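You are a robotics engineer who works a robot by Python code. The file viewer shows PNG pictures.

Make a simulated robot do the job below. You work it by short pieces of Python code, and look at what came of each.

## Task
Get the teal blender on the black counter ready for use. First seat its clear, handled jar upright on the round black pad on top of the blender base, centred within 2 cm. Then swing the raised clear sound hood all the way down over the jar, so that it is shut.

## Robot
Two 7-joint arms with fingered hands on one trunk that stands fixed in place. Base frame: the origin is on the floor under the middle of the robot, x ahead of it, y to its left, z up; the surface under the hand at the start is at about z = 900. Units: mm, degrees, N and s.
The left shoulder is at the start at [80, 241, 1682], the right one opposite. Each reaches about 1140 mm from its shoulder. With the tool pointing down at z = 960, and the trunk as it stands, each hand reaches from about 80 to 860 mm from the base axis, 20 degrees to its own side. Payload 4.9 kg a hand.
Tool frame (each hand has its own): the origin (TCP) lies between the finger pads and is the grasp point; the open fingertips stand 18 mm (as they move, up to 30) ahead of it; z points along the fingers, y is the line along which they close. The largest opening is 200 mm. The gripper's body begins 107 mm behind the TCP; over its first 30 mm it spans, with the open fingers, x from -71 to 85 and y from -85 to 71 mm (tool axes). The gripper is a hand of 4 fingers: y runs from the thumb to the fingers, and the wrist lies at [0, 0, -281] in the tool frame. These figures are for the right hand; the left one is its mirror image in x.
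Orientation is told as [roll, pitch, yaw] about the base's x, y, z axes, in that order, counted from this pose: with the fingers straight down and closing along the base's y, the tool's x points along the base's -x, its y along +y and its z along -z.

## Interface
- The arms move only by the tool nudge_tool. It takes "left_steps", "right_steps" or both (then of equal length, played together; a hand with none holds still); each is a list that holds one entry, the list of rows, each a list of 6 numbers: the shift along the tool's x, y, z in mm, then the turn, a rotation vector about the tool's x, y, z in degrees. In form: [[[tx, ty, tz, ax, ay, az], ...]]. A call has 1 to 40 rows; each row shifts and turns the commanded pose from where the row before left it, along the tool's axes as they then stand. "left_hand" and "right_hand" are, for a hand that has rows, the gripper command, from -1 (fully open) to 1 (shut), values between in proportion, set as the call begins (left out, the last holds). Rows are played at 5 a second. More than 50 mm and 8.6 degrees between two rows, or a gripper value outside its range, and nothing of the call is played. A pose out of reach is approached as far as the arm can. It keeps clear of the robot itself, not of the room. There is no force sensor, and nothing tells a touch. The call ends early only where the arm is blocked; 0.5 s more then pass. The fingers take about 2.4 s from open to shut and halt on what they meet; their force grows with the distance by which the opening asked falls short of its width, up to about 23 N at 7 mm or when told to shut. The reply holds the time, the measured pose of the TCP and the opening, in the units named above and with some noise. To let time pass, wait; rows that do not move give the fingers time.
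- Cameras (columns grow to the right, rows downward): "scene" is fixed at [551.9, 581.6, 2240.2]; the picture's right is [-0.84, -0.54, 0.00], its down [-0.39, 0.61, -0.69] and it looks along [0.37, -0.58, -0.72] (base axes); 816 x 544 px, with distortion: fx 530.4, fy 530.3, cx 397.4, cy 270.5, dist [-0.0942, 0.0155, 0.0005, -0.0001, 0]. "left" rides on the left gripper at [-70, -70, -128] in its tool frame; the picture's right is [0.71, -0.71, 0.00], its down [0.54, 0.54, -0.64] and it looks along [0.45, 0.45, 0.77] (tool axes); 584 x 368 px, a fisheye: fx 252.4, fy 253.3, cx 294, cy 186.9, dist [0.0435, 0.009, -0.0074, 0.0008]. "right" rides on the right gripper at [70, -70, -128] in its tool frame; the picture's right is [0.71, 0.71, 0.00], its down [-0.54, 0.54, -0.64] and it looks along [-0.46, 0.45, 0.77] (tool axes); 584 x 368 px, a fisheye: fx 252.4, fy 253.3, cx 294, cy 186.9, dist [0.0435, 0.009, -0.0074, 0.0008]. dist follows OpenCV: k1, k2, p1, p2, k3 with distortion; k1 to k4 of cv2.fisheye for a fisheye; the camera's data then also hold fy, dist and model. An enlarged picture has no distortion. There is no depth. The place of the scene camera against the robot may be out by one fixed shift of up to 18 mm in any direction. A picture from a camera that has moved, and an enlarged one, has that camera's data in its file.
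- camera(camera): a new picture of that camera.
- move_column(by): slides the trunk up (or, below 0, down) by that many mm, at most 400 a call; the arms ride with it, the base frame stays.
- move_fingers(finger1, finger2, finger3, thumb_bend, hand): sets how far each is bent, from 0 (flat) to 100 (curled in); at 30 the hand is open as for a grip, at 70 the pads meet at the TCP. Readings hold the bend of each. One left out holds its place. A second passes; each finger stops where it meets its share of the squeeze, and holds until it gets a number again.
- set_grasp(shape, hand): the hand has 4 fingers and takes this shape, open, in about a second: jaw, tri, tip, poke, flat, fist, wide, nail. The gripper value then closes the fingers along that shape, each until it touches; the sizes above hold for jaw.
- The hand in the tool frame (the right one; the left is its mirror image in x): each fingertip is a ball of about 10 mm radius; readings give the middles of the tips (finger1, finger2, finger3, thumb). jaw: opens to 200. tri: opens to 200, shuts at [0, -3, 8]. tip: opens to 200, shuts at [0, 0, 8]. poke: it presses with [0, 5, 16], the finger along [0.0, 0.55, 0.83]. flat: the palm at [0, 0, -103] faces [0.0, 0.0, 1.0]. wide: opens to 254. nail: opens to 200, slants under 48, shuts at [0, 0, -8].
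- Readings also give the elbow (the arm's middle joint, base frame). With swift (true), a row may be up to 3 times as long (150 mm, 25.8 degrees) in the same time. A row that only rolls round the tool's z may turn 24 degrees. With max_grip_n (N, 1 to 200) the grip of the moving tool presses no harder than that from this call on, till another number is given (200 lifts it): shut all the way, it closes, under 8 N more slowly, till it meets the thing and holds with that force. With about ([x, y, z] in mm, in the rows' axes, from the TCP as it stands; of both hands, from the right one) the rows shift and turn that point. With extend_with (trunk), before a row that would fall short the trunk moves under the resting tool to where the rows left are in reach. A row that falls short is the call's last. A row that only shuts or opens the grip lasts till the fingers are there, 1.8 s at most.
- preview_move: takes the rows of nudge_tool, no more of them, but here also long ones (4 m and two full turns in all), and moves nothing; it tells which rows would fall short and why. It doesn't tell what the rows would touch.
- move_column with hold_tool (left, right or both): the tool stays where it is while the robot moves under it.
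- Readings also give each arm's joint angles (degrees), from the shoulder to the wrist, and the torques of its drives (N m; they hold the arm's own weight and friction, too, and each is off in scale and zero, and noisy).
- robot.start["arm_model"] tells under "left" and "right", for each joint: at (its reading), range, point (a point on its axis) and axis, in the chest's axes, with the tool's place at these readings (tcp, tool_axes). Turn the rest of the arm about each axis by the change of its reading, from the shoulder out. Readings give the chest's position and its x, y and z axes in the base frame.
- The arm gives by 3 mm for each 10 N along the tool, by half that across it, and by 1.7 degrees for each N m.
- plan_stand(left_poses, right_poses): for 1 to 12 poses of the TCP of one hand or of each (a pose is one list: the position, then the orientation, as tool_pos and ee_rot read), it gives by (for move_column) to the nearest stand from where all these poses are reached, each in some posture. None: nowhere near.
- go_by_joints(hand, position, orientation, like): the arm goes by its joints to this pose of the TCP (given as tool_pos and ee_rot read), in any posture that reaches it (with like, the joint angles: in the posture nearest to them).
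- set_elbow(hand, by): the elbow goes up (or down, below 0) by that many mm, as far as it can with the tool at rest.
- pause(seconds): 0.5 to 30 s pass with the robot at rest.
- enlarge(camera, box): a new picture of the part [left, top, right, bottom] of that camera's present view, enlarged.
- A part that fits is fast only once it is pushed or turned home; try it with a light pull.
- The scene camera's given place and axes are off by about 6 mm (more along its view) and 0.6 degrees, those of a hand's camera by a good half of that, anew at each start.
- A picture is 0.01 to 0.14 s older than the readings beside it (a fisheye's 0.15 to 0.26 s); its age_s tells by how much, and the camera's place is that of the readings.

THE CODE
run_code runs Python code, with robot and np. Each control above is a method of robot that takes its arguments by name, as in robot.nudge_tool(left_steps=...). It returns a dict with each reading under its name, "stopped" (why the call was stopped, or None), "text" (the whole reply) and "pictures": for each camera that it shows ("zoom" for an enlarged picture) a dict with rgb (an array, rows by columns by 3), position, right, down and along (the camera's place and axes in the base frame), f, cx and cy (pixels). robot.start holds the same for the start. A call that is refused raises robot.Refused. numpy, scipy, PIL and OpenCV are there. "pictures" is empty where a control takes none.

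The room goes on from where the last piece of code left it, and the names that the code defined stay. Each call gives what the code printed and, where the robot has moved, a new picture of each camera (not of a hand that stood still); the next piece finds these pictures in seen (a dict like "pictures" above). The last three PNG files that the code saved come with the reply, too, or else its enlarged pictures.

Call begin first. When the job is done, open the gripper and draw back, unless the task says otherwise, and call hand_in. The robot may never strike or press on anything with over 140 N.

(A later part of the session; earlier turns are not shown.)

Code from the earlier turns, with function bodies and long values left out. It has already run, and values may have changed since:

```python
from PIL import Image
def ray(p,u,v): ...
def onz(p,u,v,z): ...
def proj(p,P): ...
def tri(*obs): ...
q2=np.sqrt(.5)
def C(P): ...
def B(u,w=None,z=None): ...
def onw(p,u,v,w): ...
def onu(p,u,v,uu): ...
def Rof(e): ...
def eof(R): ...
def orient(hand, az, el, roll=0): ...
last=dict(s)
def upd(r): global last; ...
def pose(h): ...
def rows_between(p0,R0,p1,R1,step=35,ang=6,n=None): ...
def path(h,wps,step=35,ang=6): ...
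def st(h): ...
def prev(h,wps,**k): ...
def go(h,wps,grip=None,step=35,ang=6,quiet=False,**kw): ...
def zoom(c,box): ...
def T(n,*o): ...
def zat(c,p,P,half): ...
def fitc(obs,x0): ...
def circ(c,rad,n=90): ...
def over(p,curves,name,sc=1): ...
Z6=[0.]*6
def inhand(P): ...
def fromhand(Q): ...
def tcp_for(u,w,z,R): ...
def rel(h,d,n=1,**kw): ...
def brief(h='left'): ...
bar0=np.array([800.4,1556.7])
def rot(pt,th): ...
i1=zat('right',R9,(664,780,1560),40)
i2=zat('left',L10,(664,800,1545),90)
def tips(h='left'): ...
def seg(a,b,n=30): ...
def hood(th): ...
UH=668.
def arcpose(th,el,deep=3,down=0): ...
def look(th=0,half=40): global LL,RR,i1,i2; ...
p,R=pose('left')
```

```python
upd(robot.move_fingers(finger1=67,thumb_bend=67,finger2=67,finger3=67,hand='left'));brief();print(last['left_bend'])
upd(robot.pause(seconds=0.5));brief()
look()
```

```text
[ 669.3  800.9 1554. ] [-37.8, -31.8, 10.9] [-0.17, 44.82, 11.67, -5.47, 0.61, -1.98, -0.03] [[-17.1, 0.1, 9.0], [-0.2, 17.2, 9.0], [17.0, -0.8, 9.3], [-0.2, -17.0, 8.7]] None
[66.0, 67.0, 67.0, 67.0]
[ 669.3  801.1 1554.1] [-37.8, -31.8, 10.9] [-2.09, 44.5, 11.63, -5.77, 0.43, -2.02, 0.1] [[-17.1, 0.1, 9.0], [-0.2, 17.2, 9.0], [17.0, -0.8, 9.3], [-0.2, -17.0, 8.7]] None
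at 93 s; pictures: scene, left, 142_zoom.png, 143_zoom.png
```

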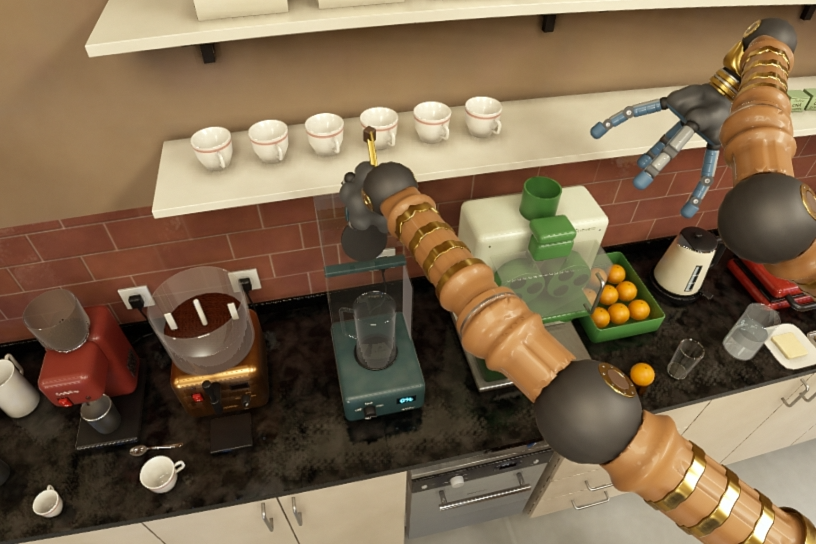

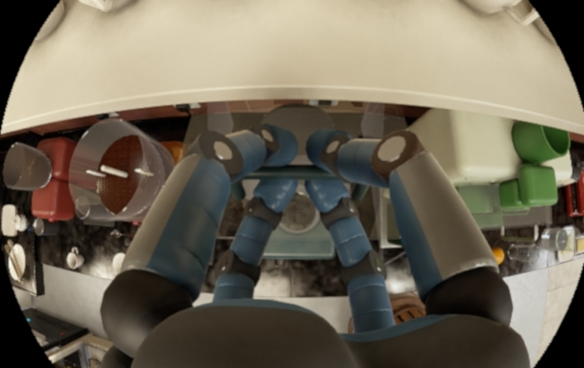

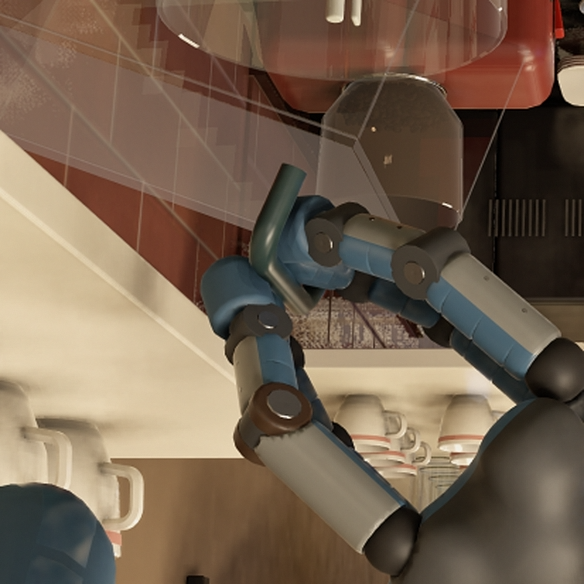

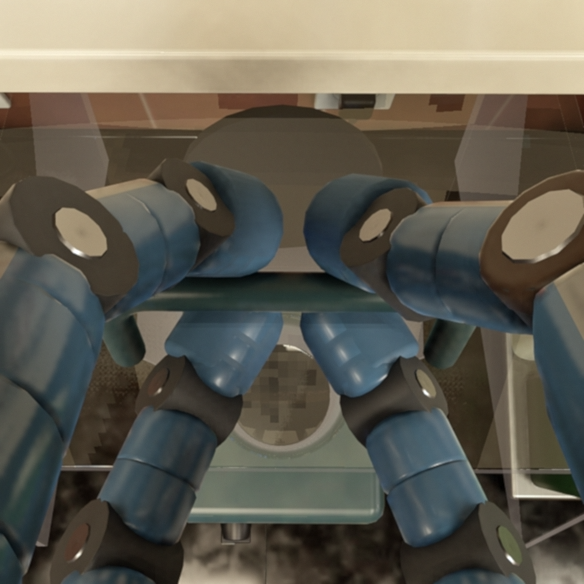

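```python
def elof(t): return 42+(15-42)*t/110
def swing(t0,t1,dt=2.5,deep=2):
    n=int(np.ceil(abs(t1-t0)/dt))
    ts=np.linspace(t0,t1,n+1)[1:]
    go('left',[arcpose(t,elof(t),deep,0) for t in ts],step=20,ang=4);print('  want',C(arcpose(t1,elof(t1),deep)[0]),last['left_fingertips'])
swing(0,5,1.7)
swing(5,15,2)
look(15,55)
```

```text
left t 93.7 uwz [ 666.2  774.4 1545.9] az -0.3 el 40.7 open 8.7 bend [67.0, 66.0, 66.0, 67.0] elbow [ 554.9  152.9 1749.6] 
  q [10.9, 111.5, -114.7, 52.5, -45.7, 36.6, -61.1] tq [-0.39, 39.43, 11.39, -4.17, 0.1, -1.02, 0.12] chest [9.0, -0.2, 1598.9] stopped None
  want [ 668.   776.4 1545.7] [[-16.4, -0.1, 7.9], [0.8, 17.7, 8.6], [19.6, -0.1, 9.6], [-0.3, -15.6, 6.6]]
left t 95.1 uwz [ 667.2  728.6 1519. ] az 0.0 el 38.3 open 9.7 bend [67.0, 68.0, 69.0, 67.0] elbow [ 585.6   99.3 1766. ] 
  q [19.4, 114.0, -115.8, 68.0, -47.7, 26.1, -57.5] tq [1.52, 38.33, 12.59, -7.1, 0.05, -1.46, 0.09] chest [9.0, -0.2, 1598.9] stopped None
  want [ 668.   728.5 1519.8] [[-17.6, -1.9, 9.3], [-1.6, 14.2, 7.8], [14.4, -0.2, 8.1], [0.0, -20.4, 8.6]]
at 95 s; pictures: scene, left, 149_zoom.png, 150_zoom.png
```

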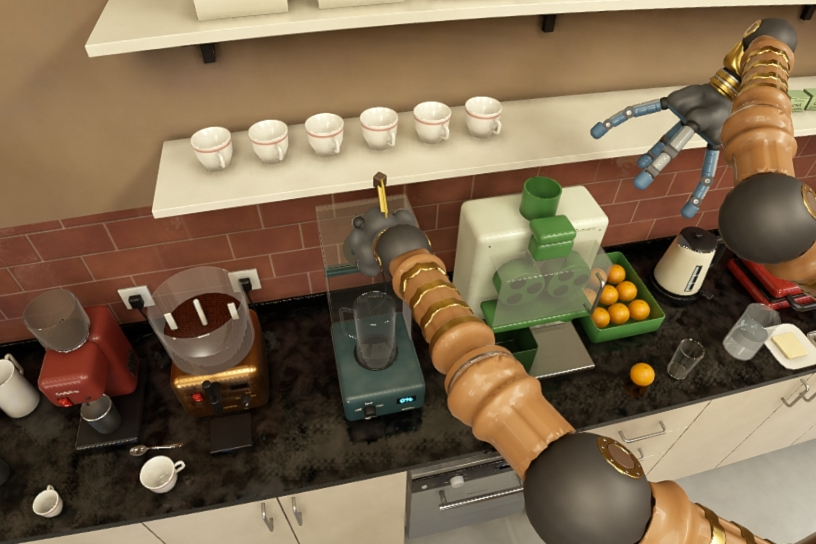

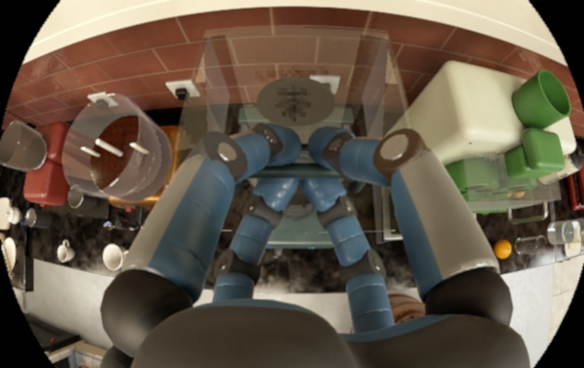

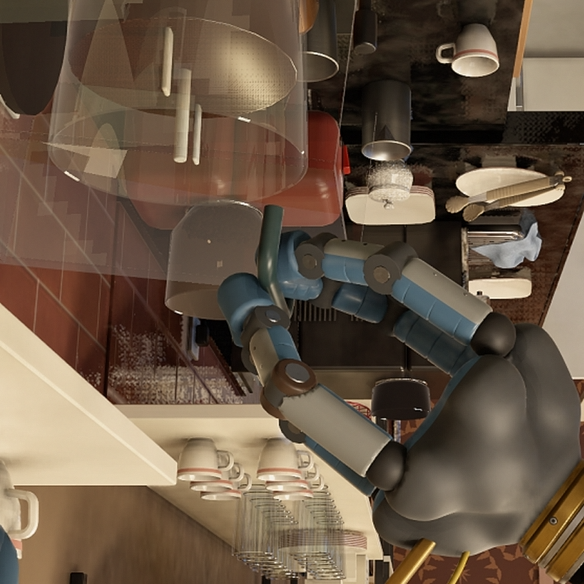

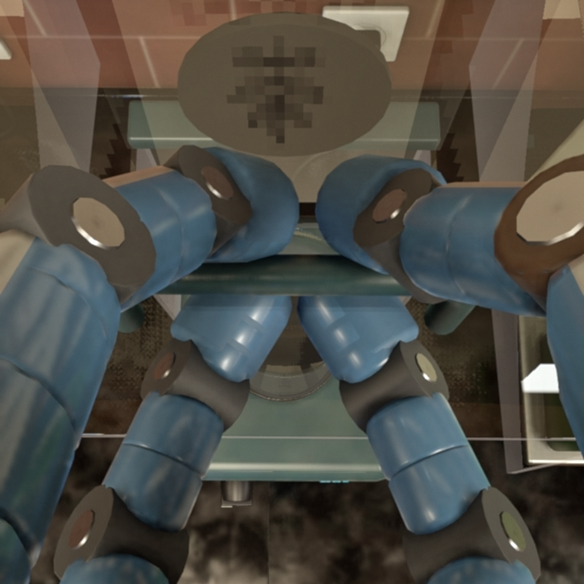

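```python
swing(15,30,2)
swing(30,45,2)
look(45,55)
over(RR,hood(45),'o1.png',2)
Image.fromarray(i1['rgb']).save('o2.png');Image.fromarray(i2['rgb']).save('o3.png')
```

```text
left t 97.3 uwz [ 669.3  666.6 1466.8] az 0.0 el 34.7 open 9.2 bend [67.0, 68.0, 69.0, 67.0] elbow [ 611.7   45.3 1774.1] 
  q [27.7, 114.8, -119.3, 83.3, -49.8, 11.5, -56.2] tq [1.98, 36.43, 13.34, -6.33, 0.17, -1.73, 0.07] chest [7.1, -0.8, 1603.0] stopped None
  want [ 668.   666.9 1466.5] [[-16.6, -1.9, 9.3], [-1.6, 14.2, 7.8], [14.4, -0.2, 8.1], [0.0, -20.4, 8.6]]
left t 100.2 uwz [ 669.6  623.9 1397.4] az 0.1 el 30.7 open 9.5 bend [67.0, 67.0, 67.0, 67.0] elbow [ 626.1   20.9 1752.7] 
  q [31.1, 112.8, -125.4, 91.7, -52.0, -2.6, -56.8] tq [-0.76, 34.3, 14.38, -4.54, -0.05, -1.62, 0.06] chest [9.1, 1.4, 1603.8] stopped None
  want [ 668.   621.2 1399. ] [[-18.8, 0.2, 9.4], [0.4, 17.9, 8.8], [18.0, 0.4, 8.6], [0.0, -17.0, 8.6]]
at 100 s; pictures: scene, left, o1.png, o2.png, o3.png
```

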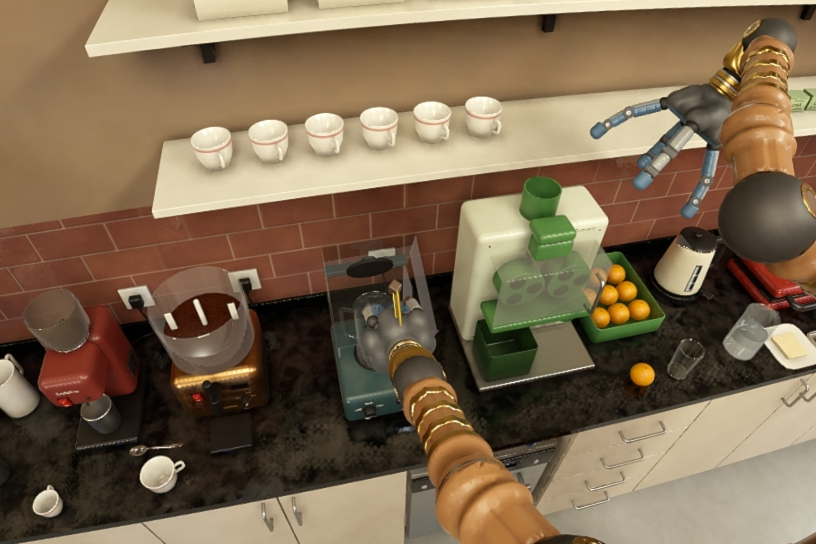

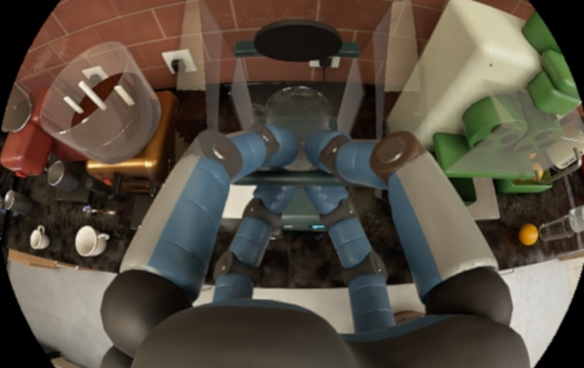

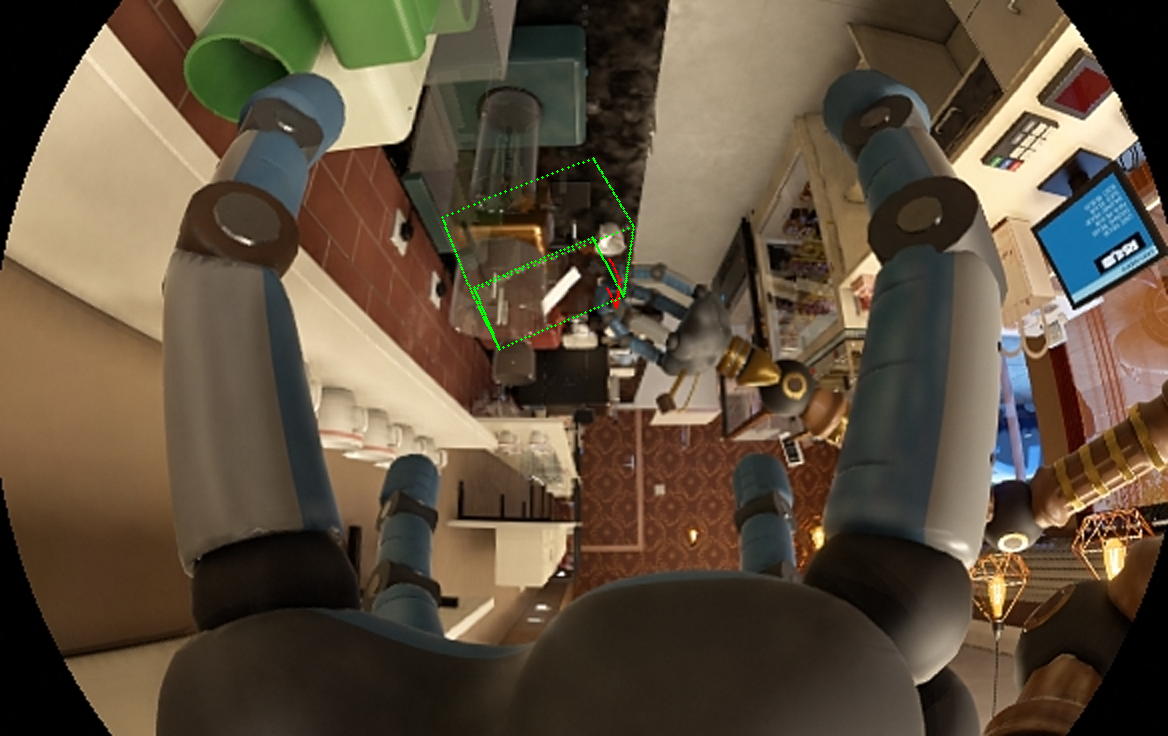

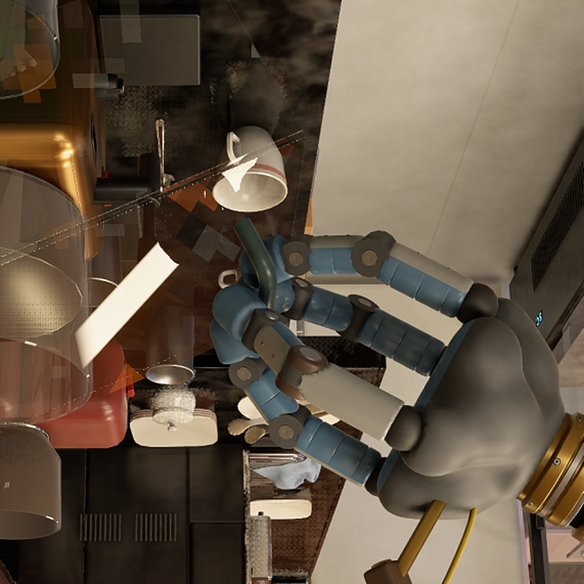

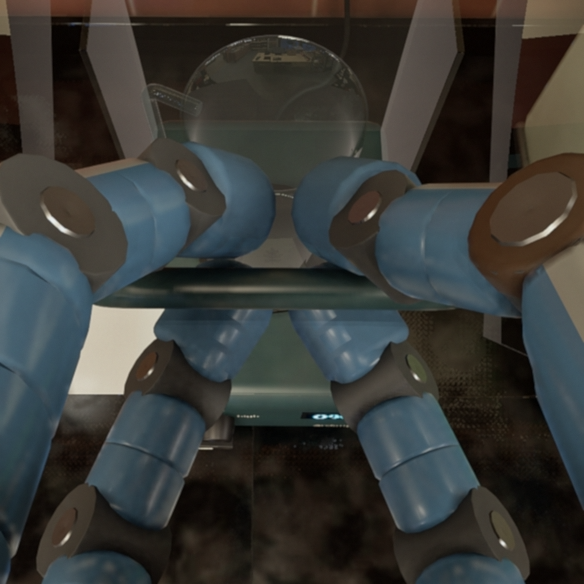

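```python
swing(45,60,2,1)
swing(60,75,2,1)
swing(75,90,2,1)
look(90,45)
```

```text
left t 102.3 uwz [ 667.4  591.8 1323.1] az -0.3 el 27.3 open 12.8 bend [67.0, 67.0, 67.0, 65.0] elbow [ 648.3    6.4 1700.3] 
  q [33.4, 106.2, -128.8, 94.4, -54.9, -11.9, -60.7] tq [-0.75, 35.18, 14.8, -2.43, -0.21, -1.71, 0.11] chest [9.0, 1.7, 1603.8] stopped None
  want [ 668.   593.6 1322.5] [[-18.8, 0.2, 9.4], [0.4, 17.9, 8.8], [18.0, 0.4, 8.6], [-0.9, -21.7, 7.7]]
left t 105.2 uwz [ 669.6  587.6 1242.4] az -0.0 el 23.6 open 9.7 bend [67.0, 67.0, 67.0, 67.0] elbow [ 659.9    6.  1616.2] 
  q [34.1, 95.1, -129.7, 90.1, -61.3, -17.1, -63.8] tq [-0.2, 35.46, 14.94, 0.21, -0.08, -1.91, 0.07] chest [9.1, 1.7, 1603.8] stopped None
  want [ 668.   587.8 1241.2] [[-17.1, 0.2, 9.1], [0.4, 17.9, 8.8], [18.0, 0.4, 8.6], [0.2, -17.4, 8.1]]
left t 107.3 uwz [ 668.1  604.7 1161.3] az 0.1 el 19.7 open 10.0 bend [67.0, 67.0, 67.0, 67.0] elbow [ 647.4   -2.5 1500.4] 
  q [34.7, 79.4, -123.9, 79.5, -78.1, -16.1, -60.5] tq [-1.0, 32.51, 13.34, 2.17, -0.29, -1.48, 0.21] chest [9.7, 1.9, 1604.2] stopped None
  want [ 668.   603.2 1161.1] [[-17.1, 0.2, 9.1], [0.4, 17.9, 8.8], [18.0, 0.4, 8.6], [0.2, -18.3, 7.5]]
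at 107 s; pictures: scene, left, 164_zoom.png, 165_zoom.png
```

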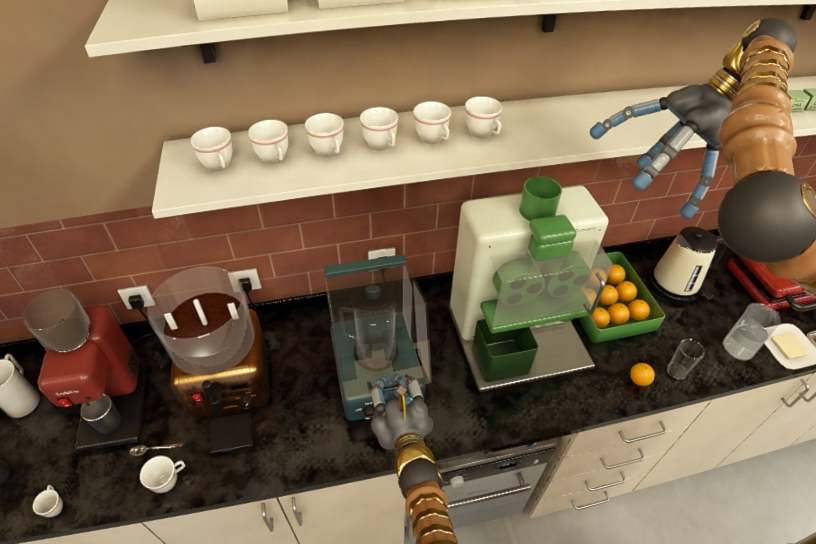

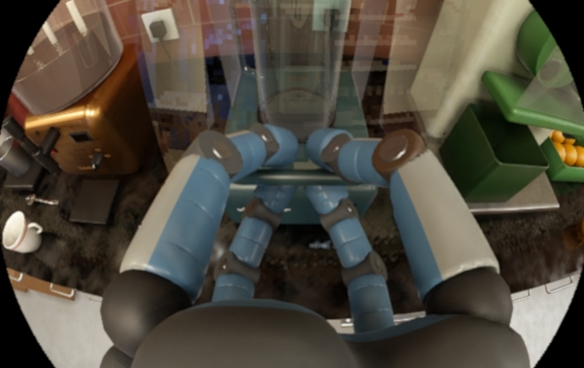

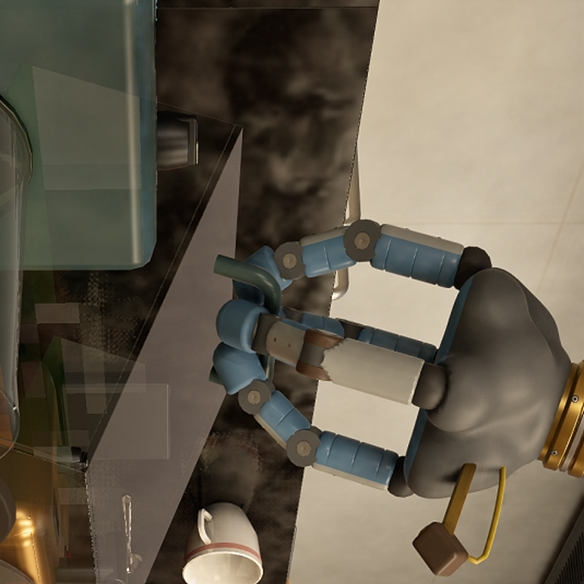

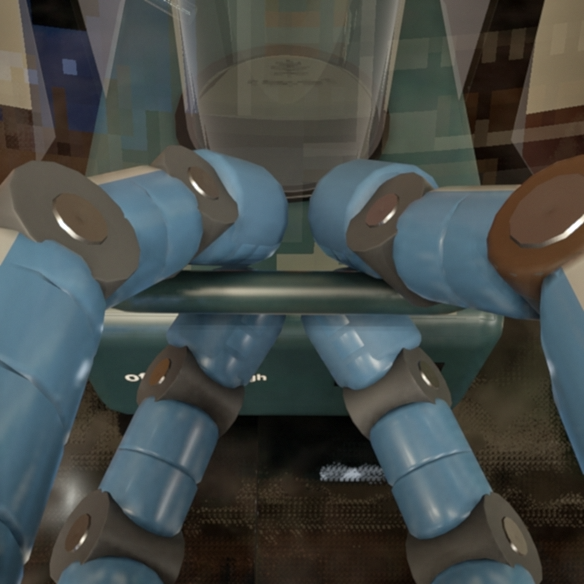

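```python
j1=zoom('scene',[315,245,445,395])
j2=zat('right',RR,(664,790,1200),60)
```

```text
at 107 s; pictures: 167_zoom.png, 168_zoom.png
```

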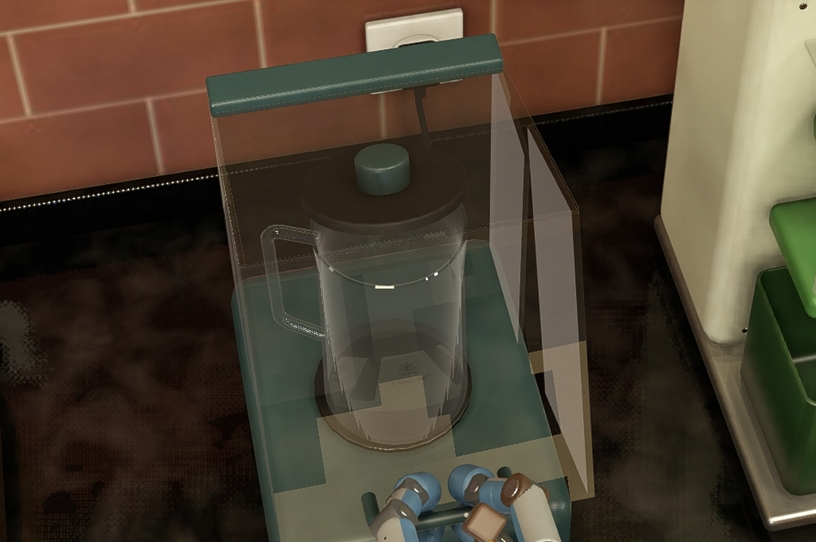

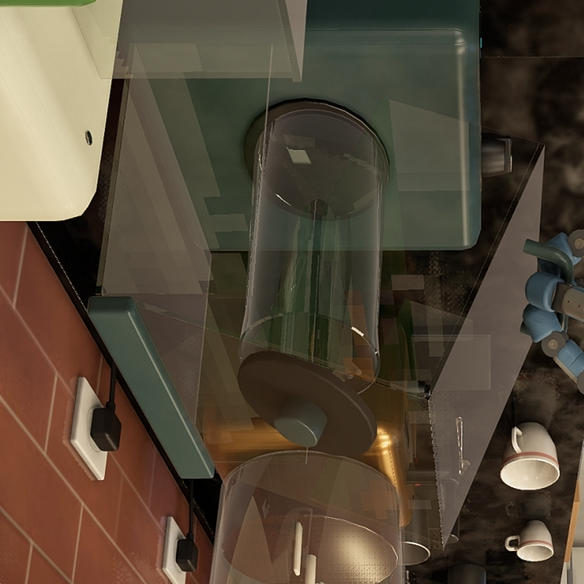

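```python
swing(90,100,1.5,1)
swing(100,105,1,1)
look(105,45)
j1=zoom('scene',[315,245,445,425])
```

```text
left t 109.4 uwz [ 667.6  624.4 1110.7] az -0.2 el 17.3 open 11.9 bend [67.0, 67.0, 67.0, 66.0] elbow [ 628.3   29.3 1456.9] 
  q [29.8, 74.1, -125.5, 69.1, -92.1, -21.2, -46.9] tq [-0.99, 34.94, 13.46, 1.57, 0.03, -1.97, 0.02] chest [9.2, 0.3, 1601.7] stopped None
  want [ 668.   624.9 1111.1] [[-17.1, 0.2, 9.1], [0.4, 17.9, 8.8], [18.0, 0.4, 8.6], [0.1, -19.9, 8.7]]
left t 111.0 uwz [ 667.7  638.5 1088.1] az 0.0 el 16.4 open 11.4 bend [67.0, 67.0, 67.0, 66.0] elbow [ 610.7   54.2 1440.3] 
  q [26.0, 71.8, -126.8, 62.6, -95.3, -24.4, -41.7] tq [-1.13, 34.87, 12.56, 1.08, 0.1, -1.88, 0.1] chest [9.2, 0.1, 1601.7] stopped None
  want [ 668.   638.9 1087.7] [[-17.1, 0.2, 9.1], [0.4, 17.9, 8.8], [18.0, 0.4, 8.6], [0.1, -19.9, 8.7]]
at 111 s; pictures: scene, left, 173_zoom.png, 174_zoom.png, 175_zoom.png
```

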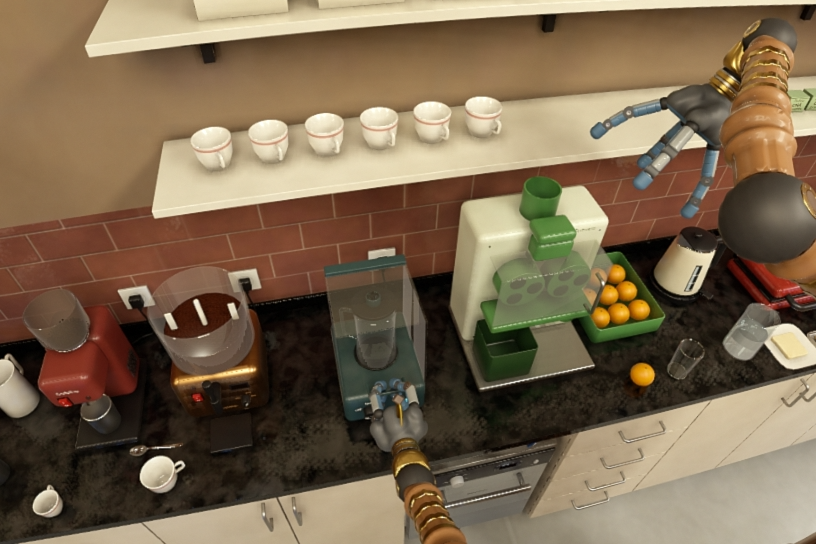

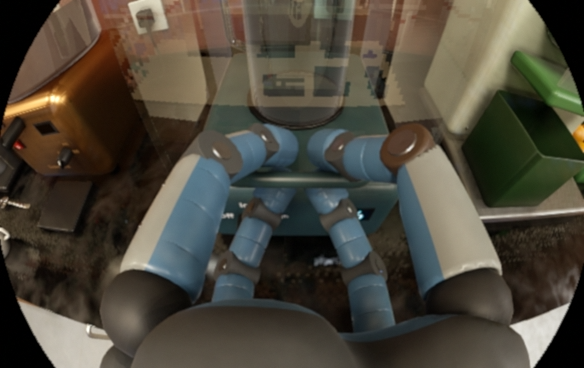

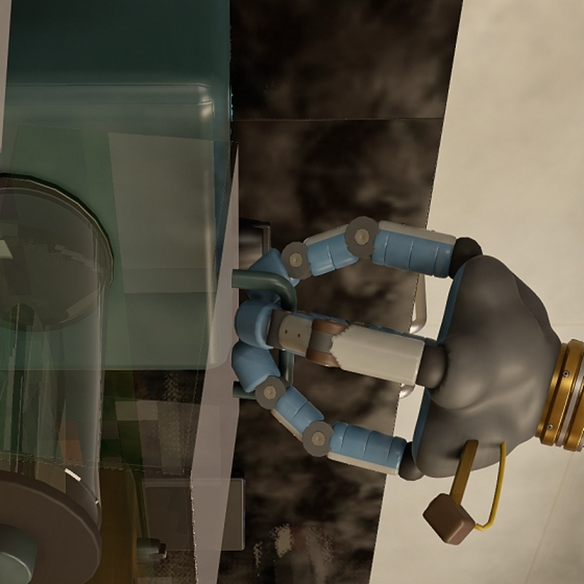

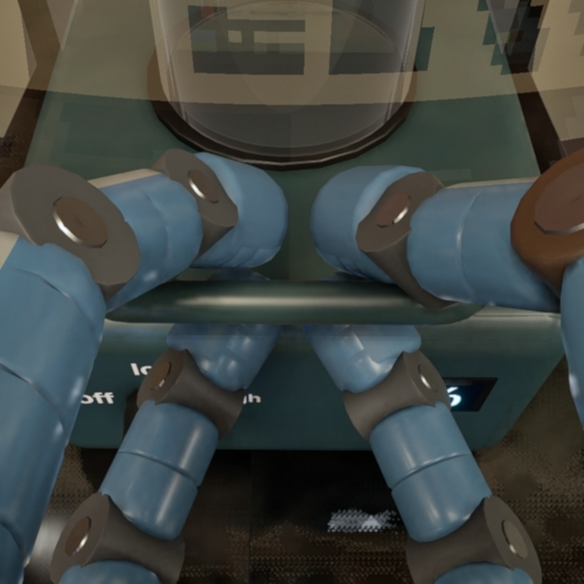

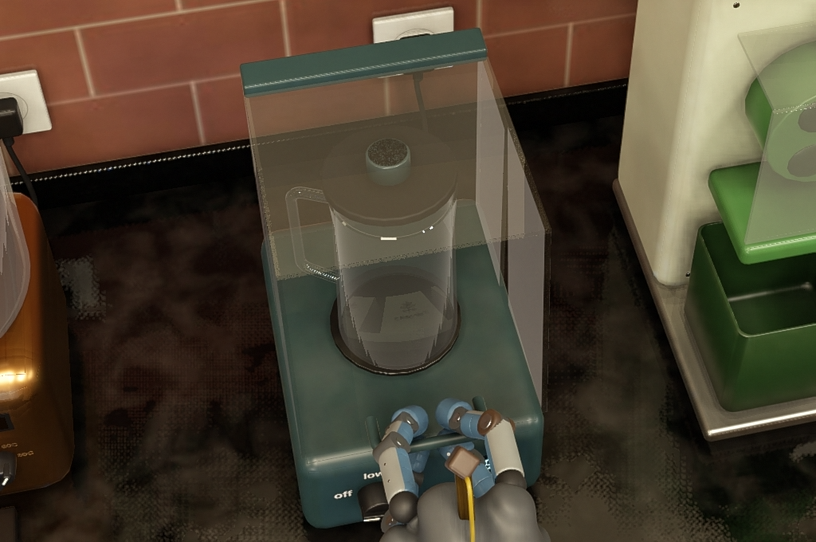

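```python
t=105
base_tq=np.array(last['left_joint torques'])
while t<112:
    go('left',[arcpose(t+0.5,15.5,0),arcpose(t+1,15.5,0)],quiet=True);t+=1
    tq=np.array(last['left_joint torques']);print(t,C(pose('left')[0]),C(arcpose(t,15.5,0)[0]),tq-base_tq,last['left_fingertips'])
    if tq[1]-base_tq[1]<-7 or abs(tq[5]-base_tq[5])>1.6: break
look(110,45)
j1=zoom('scene',[315,245,445,425])
```

```text
106 [ 667.2  640.7 1082.5] [ 668.   641.  1083.4] [ 0.5  1.5 -0.6  0.5  0.  -0.  -0.1] [[-17.1, 0.2, 9.1], [0.4, 17.9, 8.8], [18.0, 0.4, 8.6], [-0.5, -22.8, 8.9]]
107 [ 667.4  645.8 1079.8] [ 668.   644.1 1079. ] [ 1.7  0.4 -1.3  0.6 -0.1  0.4 -0.1] [[-17.1, 0.2, 9.1], [0.4, 17.9, 8.8], [18.0, 0.4, 8.6], [-0.6, -16.5, 7.7]]
108 [ 668.9  648.  1075.9] [ 668.   647.3 1074.5] [ 2.3 -0.4 -2.2 -0.1  0.   0.8 -0.1] [[-17.1, 0.2, 9.1], [0.4, 17.9, 8.8], [18.0, 0.4, 8.6], [0.0, -17.9, 7.5]]
109 [ 669.1  651.  1069. ] [ 668.   650.6 1070.2] [ 0.8 -1.5 -2.8  1.  -0.3  0.6 -0.1] [[-17.1, 0.2, 9.1], [0.4, 17.9, 8.8], [18.0, 0.4, 8.6], [-0.2, -20.8, 5.5]]
110 [ 666.6  652.  1064.1] [ 668.   653.9 1065.9] [ 0.1  0.7 -1.3 -0.9 -0.1 -0.1  0. ] [[-17.1, 0.2, 9.1], [0.4, 17.9, 8.8], [18.0, 0.4, 8.6], [-0.4, -20.3, 8.1]]
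111 [ 669.7  657.4 1063.5] [ 668.   657.3 1061.6] [ 0.2  1.4 -1.1 -1.2  0.   0.1  0. ] [[-17.1, 0.2, 9.1], [0.4, 17.9, 8.8], [18.0, 0.4, 8.6], [-0.3, -18.5, 7.8]]
112 [ 668.2  658.2 1060.1] [ 668.   660.8 1057.4] [-0.7 -2.1 -4.4 -0.8 -0.   1.6 -0.2] [[-17.1, 0.2, 9.1], [0.4, 17.9, 8.8], [18.0, 0.4, 8.6], [-0.1, -16.4, 7.5]]
at 118 s; pictures: scene, left, 186_zoom.png, 187_zoom.png, 188_zoom.png
```

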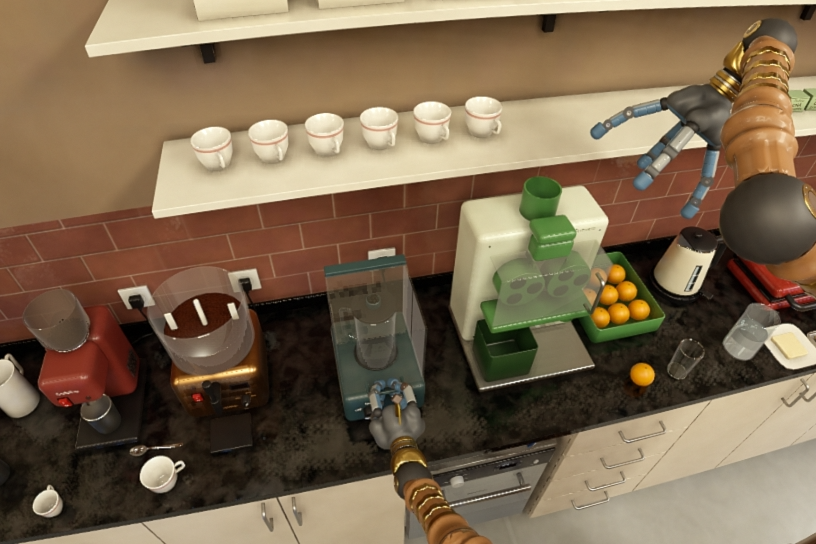

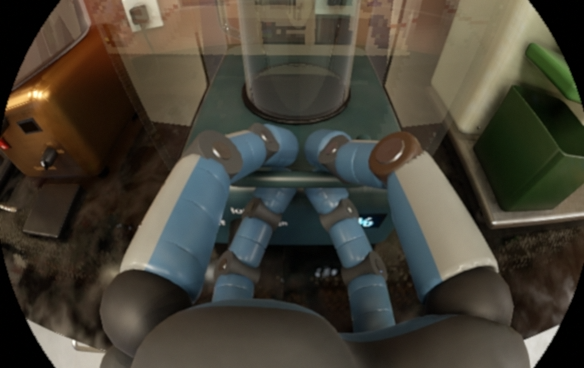

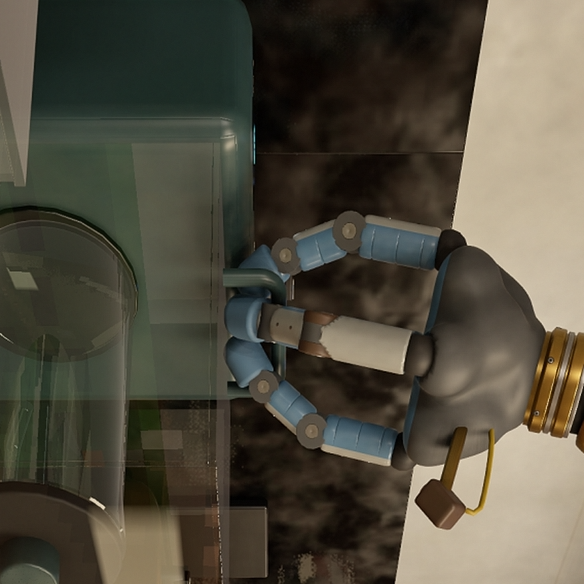

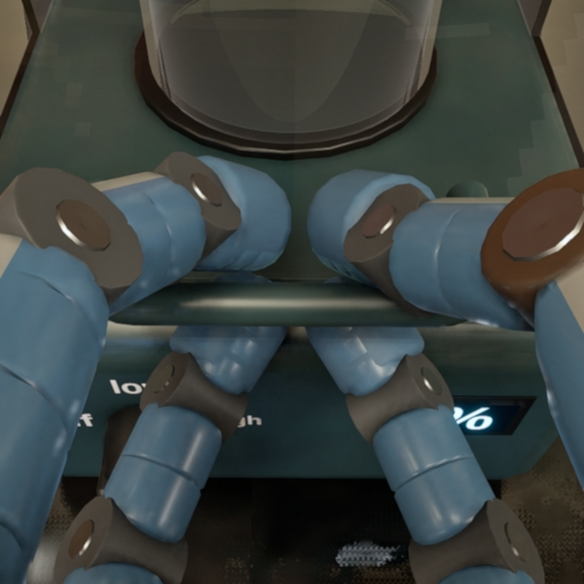

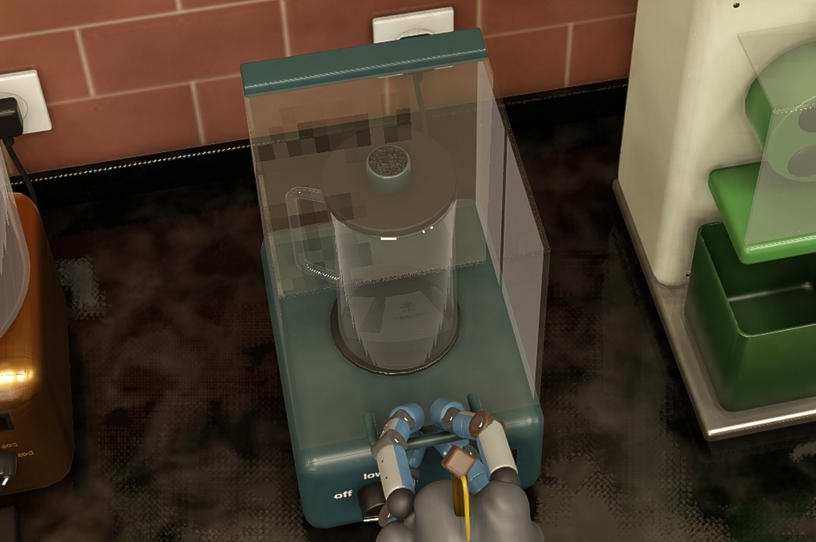

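```python
k1=zoom('scene',[385,265,445,385])
p,R=pose('left')
d=arcpose(113,15.5,0)[0]-arcpose(112,15.5,0)[0]
rel('left',d*0.8,2);tq=np.array(last['left_joint torques']);print(C(pose('left')[0]),tq-base_tq,last['left_fingertips'])
k2=zoom('scene',[385,265,445,385])
a=k1['rgb'][:,250:560];b=k2['rgb'][:,250:560]
df=np.clip(np.abs(a.astype(int)-b.astype(int))*4,0,255).astype(np.uint8)
Image.fromarray(np.hstack([a,b,df])).resize((1395,813)).save('o1.png')
```

```text
[ 666.8  659.7 1059.3] [-1.7 -3.7 -5.3 -1.6  0.   2.9 -0.3] [[-17.8, -0.8, 8.9], [0.4, 17.9, 8.8], [18.0, 0.4, 8.6], [-1.0, -16.2, 9.1]]
at 119 s; pictures: scene, o1.png
```

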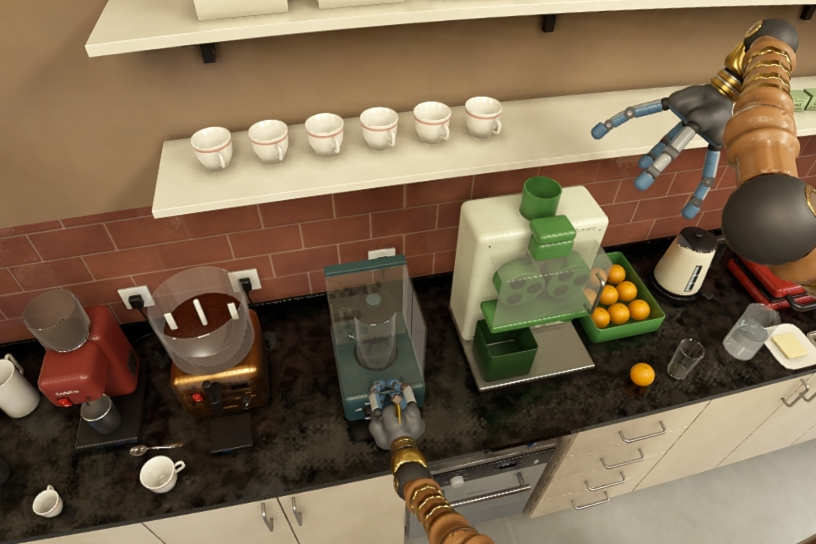

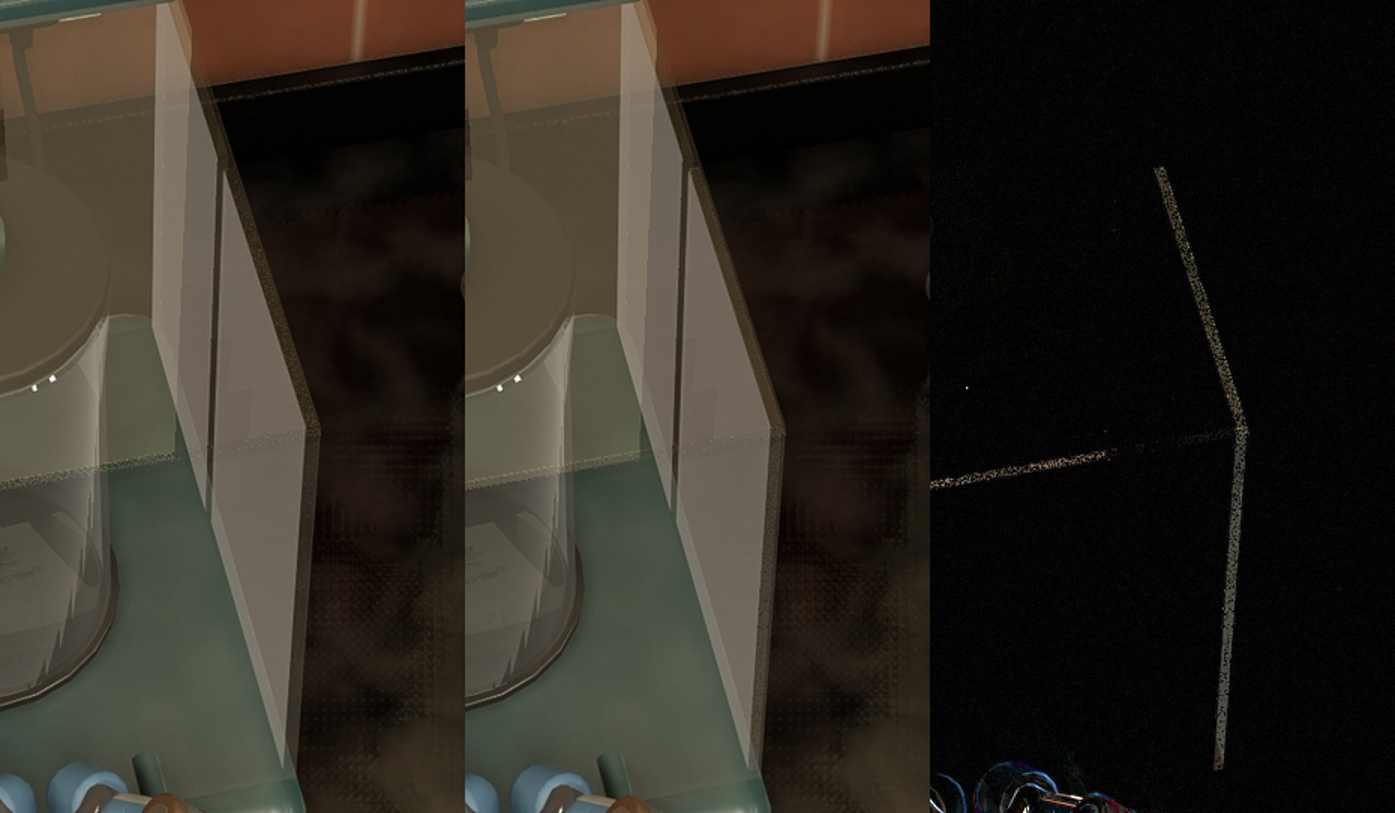

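```python
rel('left',-d*1.2+B(0,-1.5,0),2);brief()
upd(robot.move_fingers(finger1=62,thumb_bend=62,finger2=64,finger3=64,hand='left'));brief()
p,R=pose('left')
rel('left',B(0,-12,1.5),3);brief()
look(110,40)
```

```text
[ 666.7  660.1 1059.3] [-68.6, -43.2, 29.8] [-1.1, 34.09, 9.08, 1.01, -0.1, -1.01, 0.04] [[-17.7, 0.2, 8.2], [0.4, 17.9, 8.8], [18.0, 0.4, 8.6], [-0.4, -17.1, 8.4]] None
[ 665.5  658.  1058.8] [-68.4, -43.3, 29.6] [-1.88, 35.05, 11.42, 0.53, 0.19, -1.91, 0.09] [[-29.3, -0.1, 7.9], [-0.1, 23.5, 8.1], [21.3, -0.4, 7.6], [0.2, -29.4, 8.5]] None
[ 667.8  647.1 1059.5] [-68.5, -43.2, 29.7] [0.06, 35.13, 10.1, 0.31, 0.05, -1.4, -0.08] [[-30.5, -0.4, 7.5], [-0.3, 24.7, 8.1], [24.7, 0.1, 8.0], [0.1, -31.1, 9.8]] None
at 123 s; pictures: scene, left, 199_zoom.png, 200_zoom.png
```

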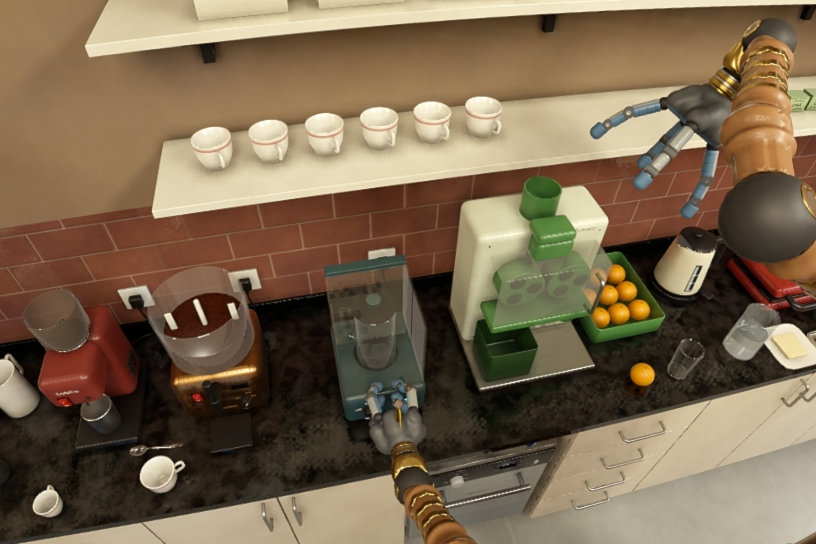

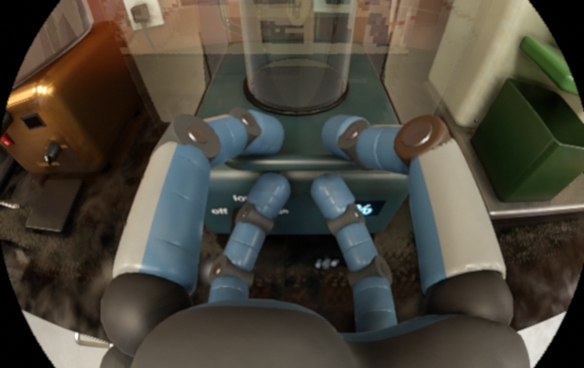

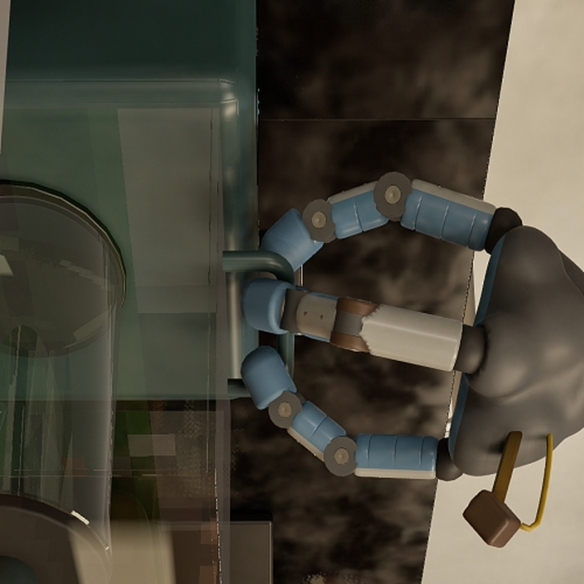

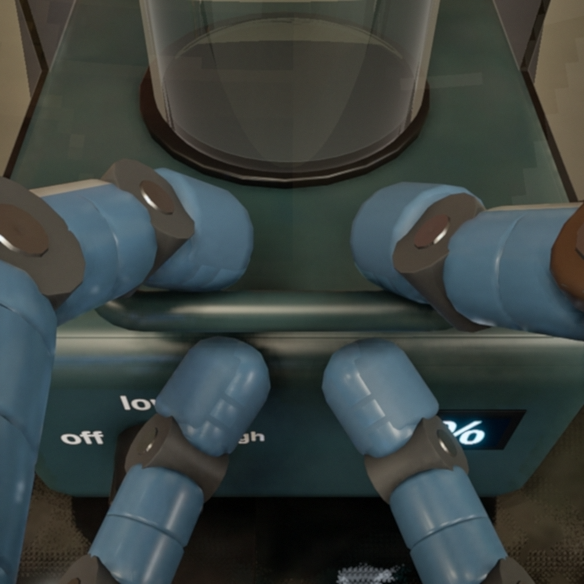

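```python
upd(robot.move_fingers(finger1=57,thumb_bend=57,hand='left'));brief()
p,R=pose('left')
rel('left',-R[:,2]*30,6);brief()
go('left',[(B(668,540,1110),R),(B(668,480,1200),orient('left',5,5))],step=25)
upd(robot.nudge_tool(left_steps=[[Z6]*6],left_hand=-1));st('left')
upd(robot.pause(seconds=2))
k3=zoom('scene',[385,265,445,385])
b=k3['rgb'][:,250:560];a=k2['rgb'][:,250:560]
df=np.clip(np.abs(a.astype(int)-b.astype(int))*4,0,255).astype(np.uint8)
Image.fromarray(np.hstack([a,b,df])).resize((1395,813)).save('o1.png')
LL=robot.camera(camera='left')['pictures']['left']
m1=zat('left',LL,(665,760,1110),95);Image.fromarray(m1['rgb']).resize((1000,1000),Image.BICUBIC).save('o2.png')
m2=zoom('scene',[315,245,445,430]);Image.fromarray(m2['rgb']).save('o3.png')
```

```text
[ 667.9  645.9 1058.4] [-68.5, -43.3, 29.7] [-1.2, 36.28, 10.89, -0.44, 0.12, -2.1, 0.12] [[-43.5, 0.0, 8.5], [-0.3, 24.7, 8.1], [24.7, 0.1, 8.0], [0.2, -44.7, 7.5]] None
[ 665.8  616.9 1066.7] [-68.5, -43.3, 29.7] [-0.35, 35.24, 12.17, 2.1, 0.01, -2.02, 0.17] [[-43.5, 0.0, 8.5], [-0.3, 24.7, 8.1], [24.7, 0.1, 8.0], [0.2, -44.7, 7.5]] None
left t 128.4 uwz [ 668.2  480.3 1201.7] az 5.0 el 5.3 open 48.2 bend [56.0, 64.0, 64.0, 56.0] elbow [ 640.7 -158.5 1444.9] 
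  q [55.8, 72.0, -122.5, 96.1, -86.2, -25.7, -69.7] tq [-1.52, 27.47, 15.22, 6.11, -0.2, -1.81, -0.03] chest [6.5, 1.8, 1602.1] stopped None
left t 131.4 uwz [ 668.4  480.6 1201.5] az 5.0 el 5.3 open 199.8 bend [30.0, 30.0, 30.0, 30.0] elbow [ 640.7 -158.5 1444.9] 
  q [55.8, 72.0, -122.5, 96.1, -86.1, -25.7, -69.8] tq [-1.06, 28.39, 15.12, 6.0, -0.38, -1.78, 0.1] chest [6.9, 1.6, 1602.1] stopped None
at 133 s; pictures: scene, left, o1.png, o2.png, o3.png
```

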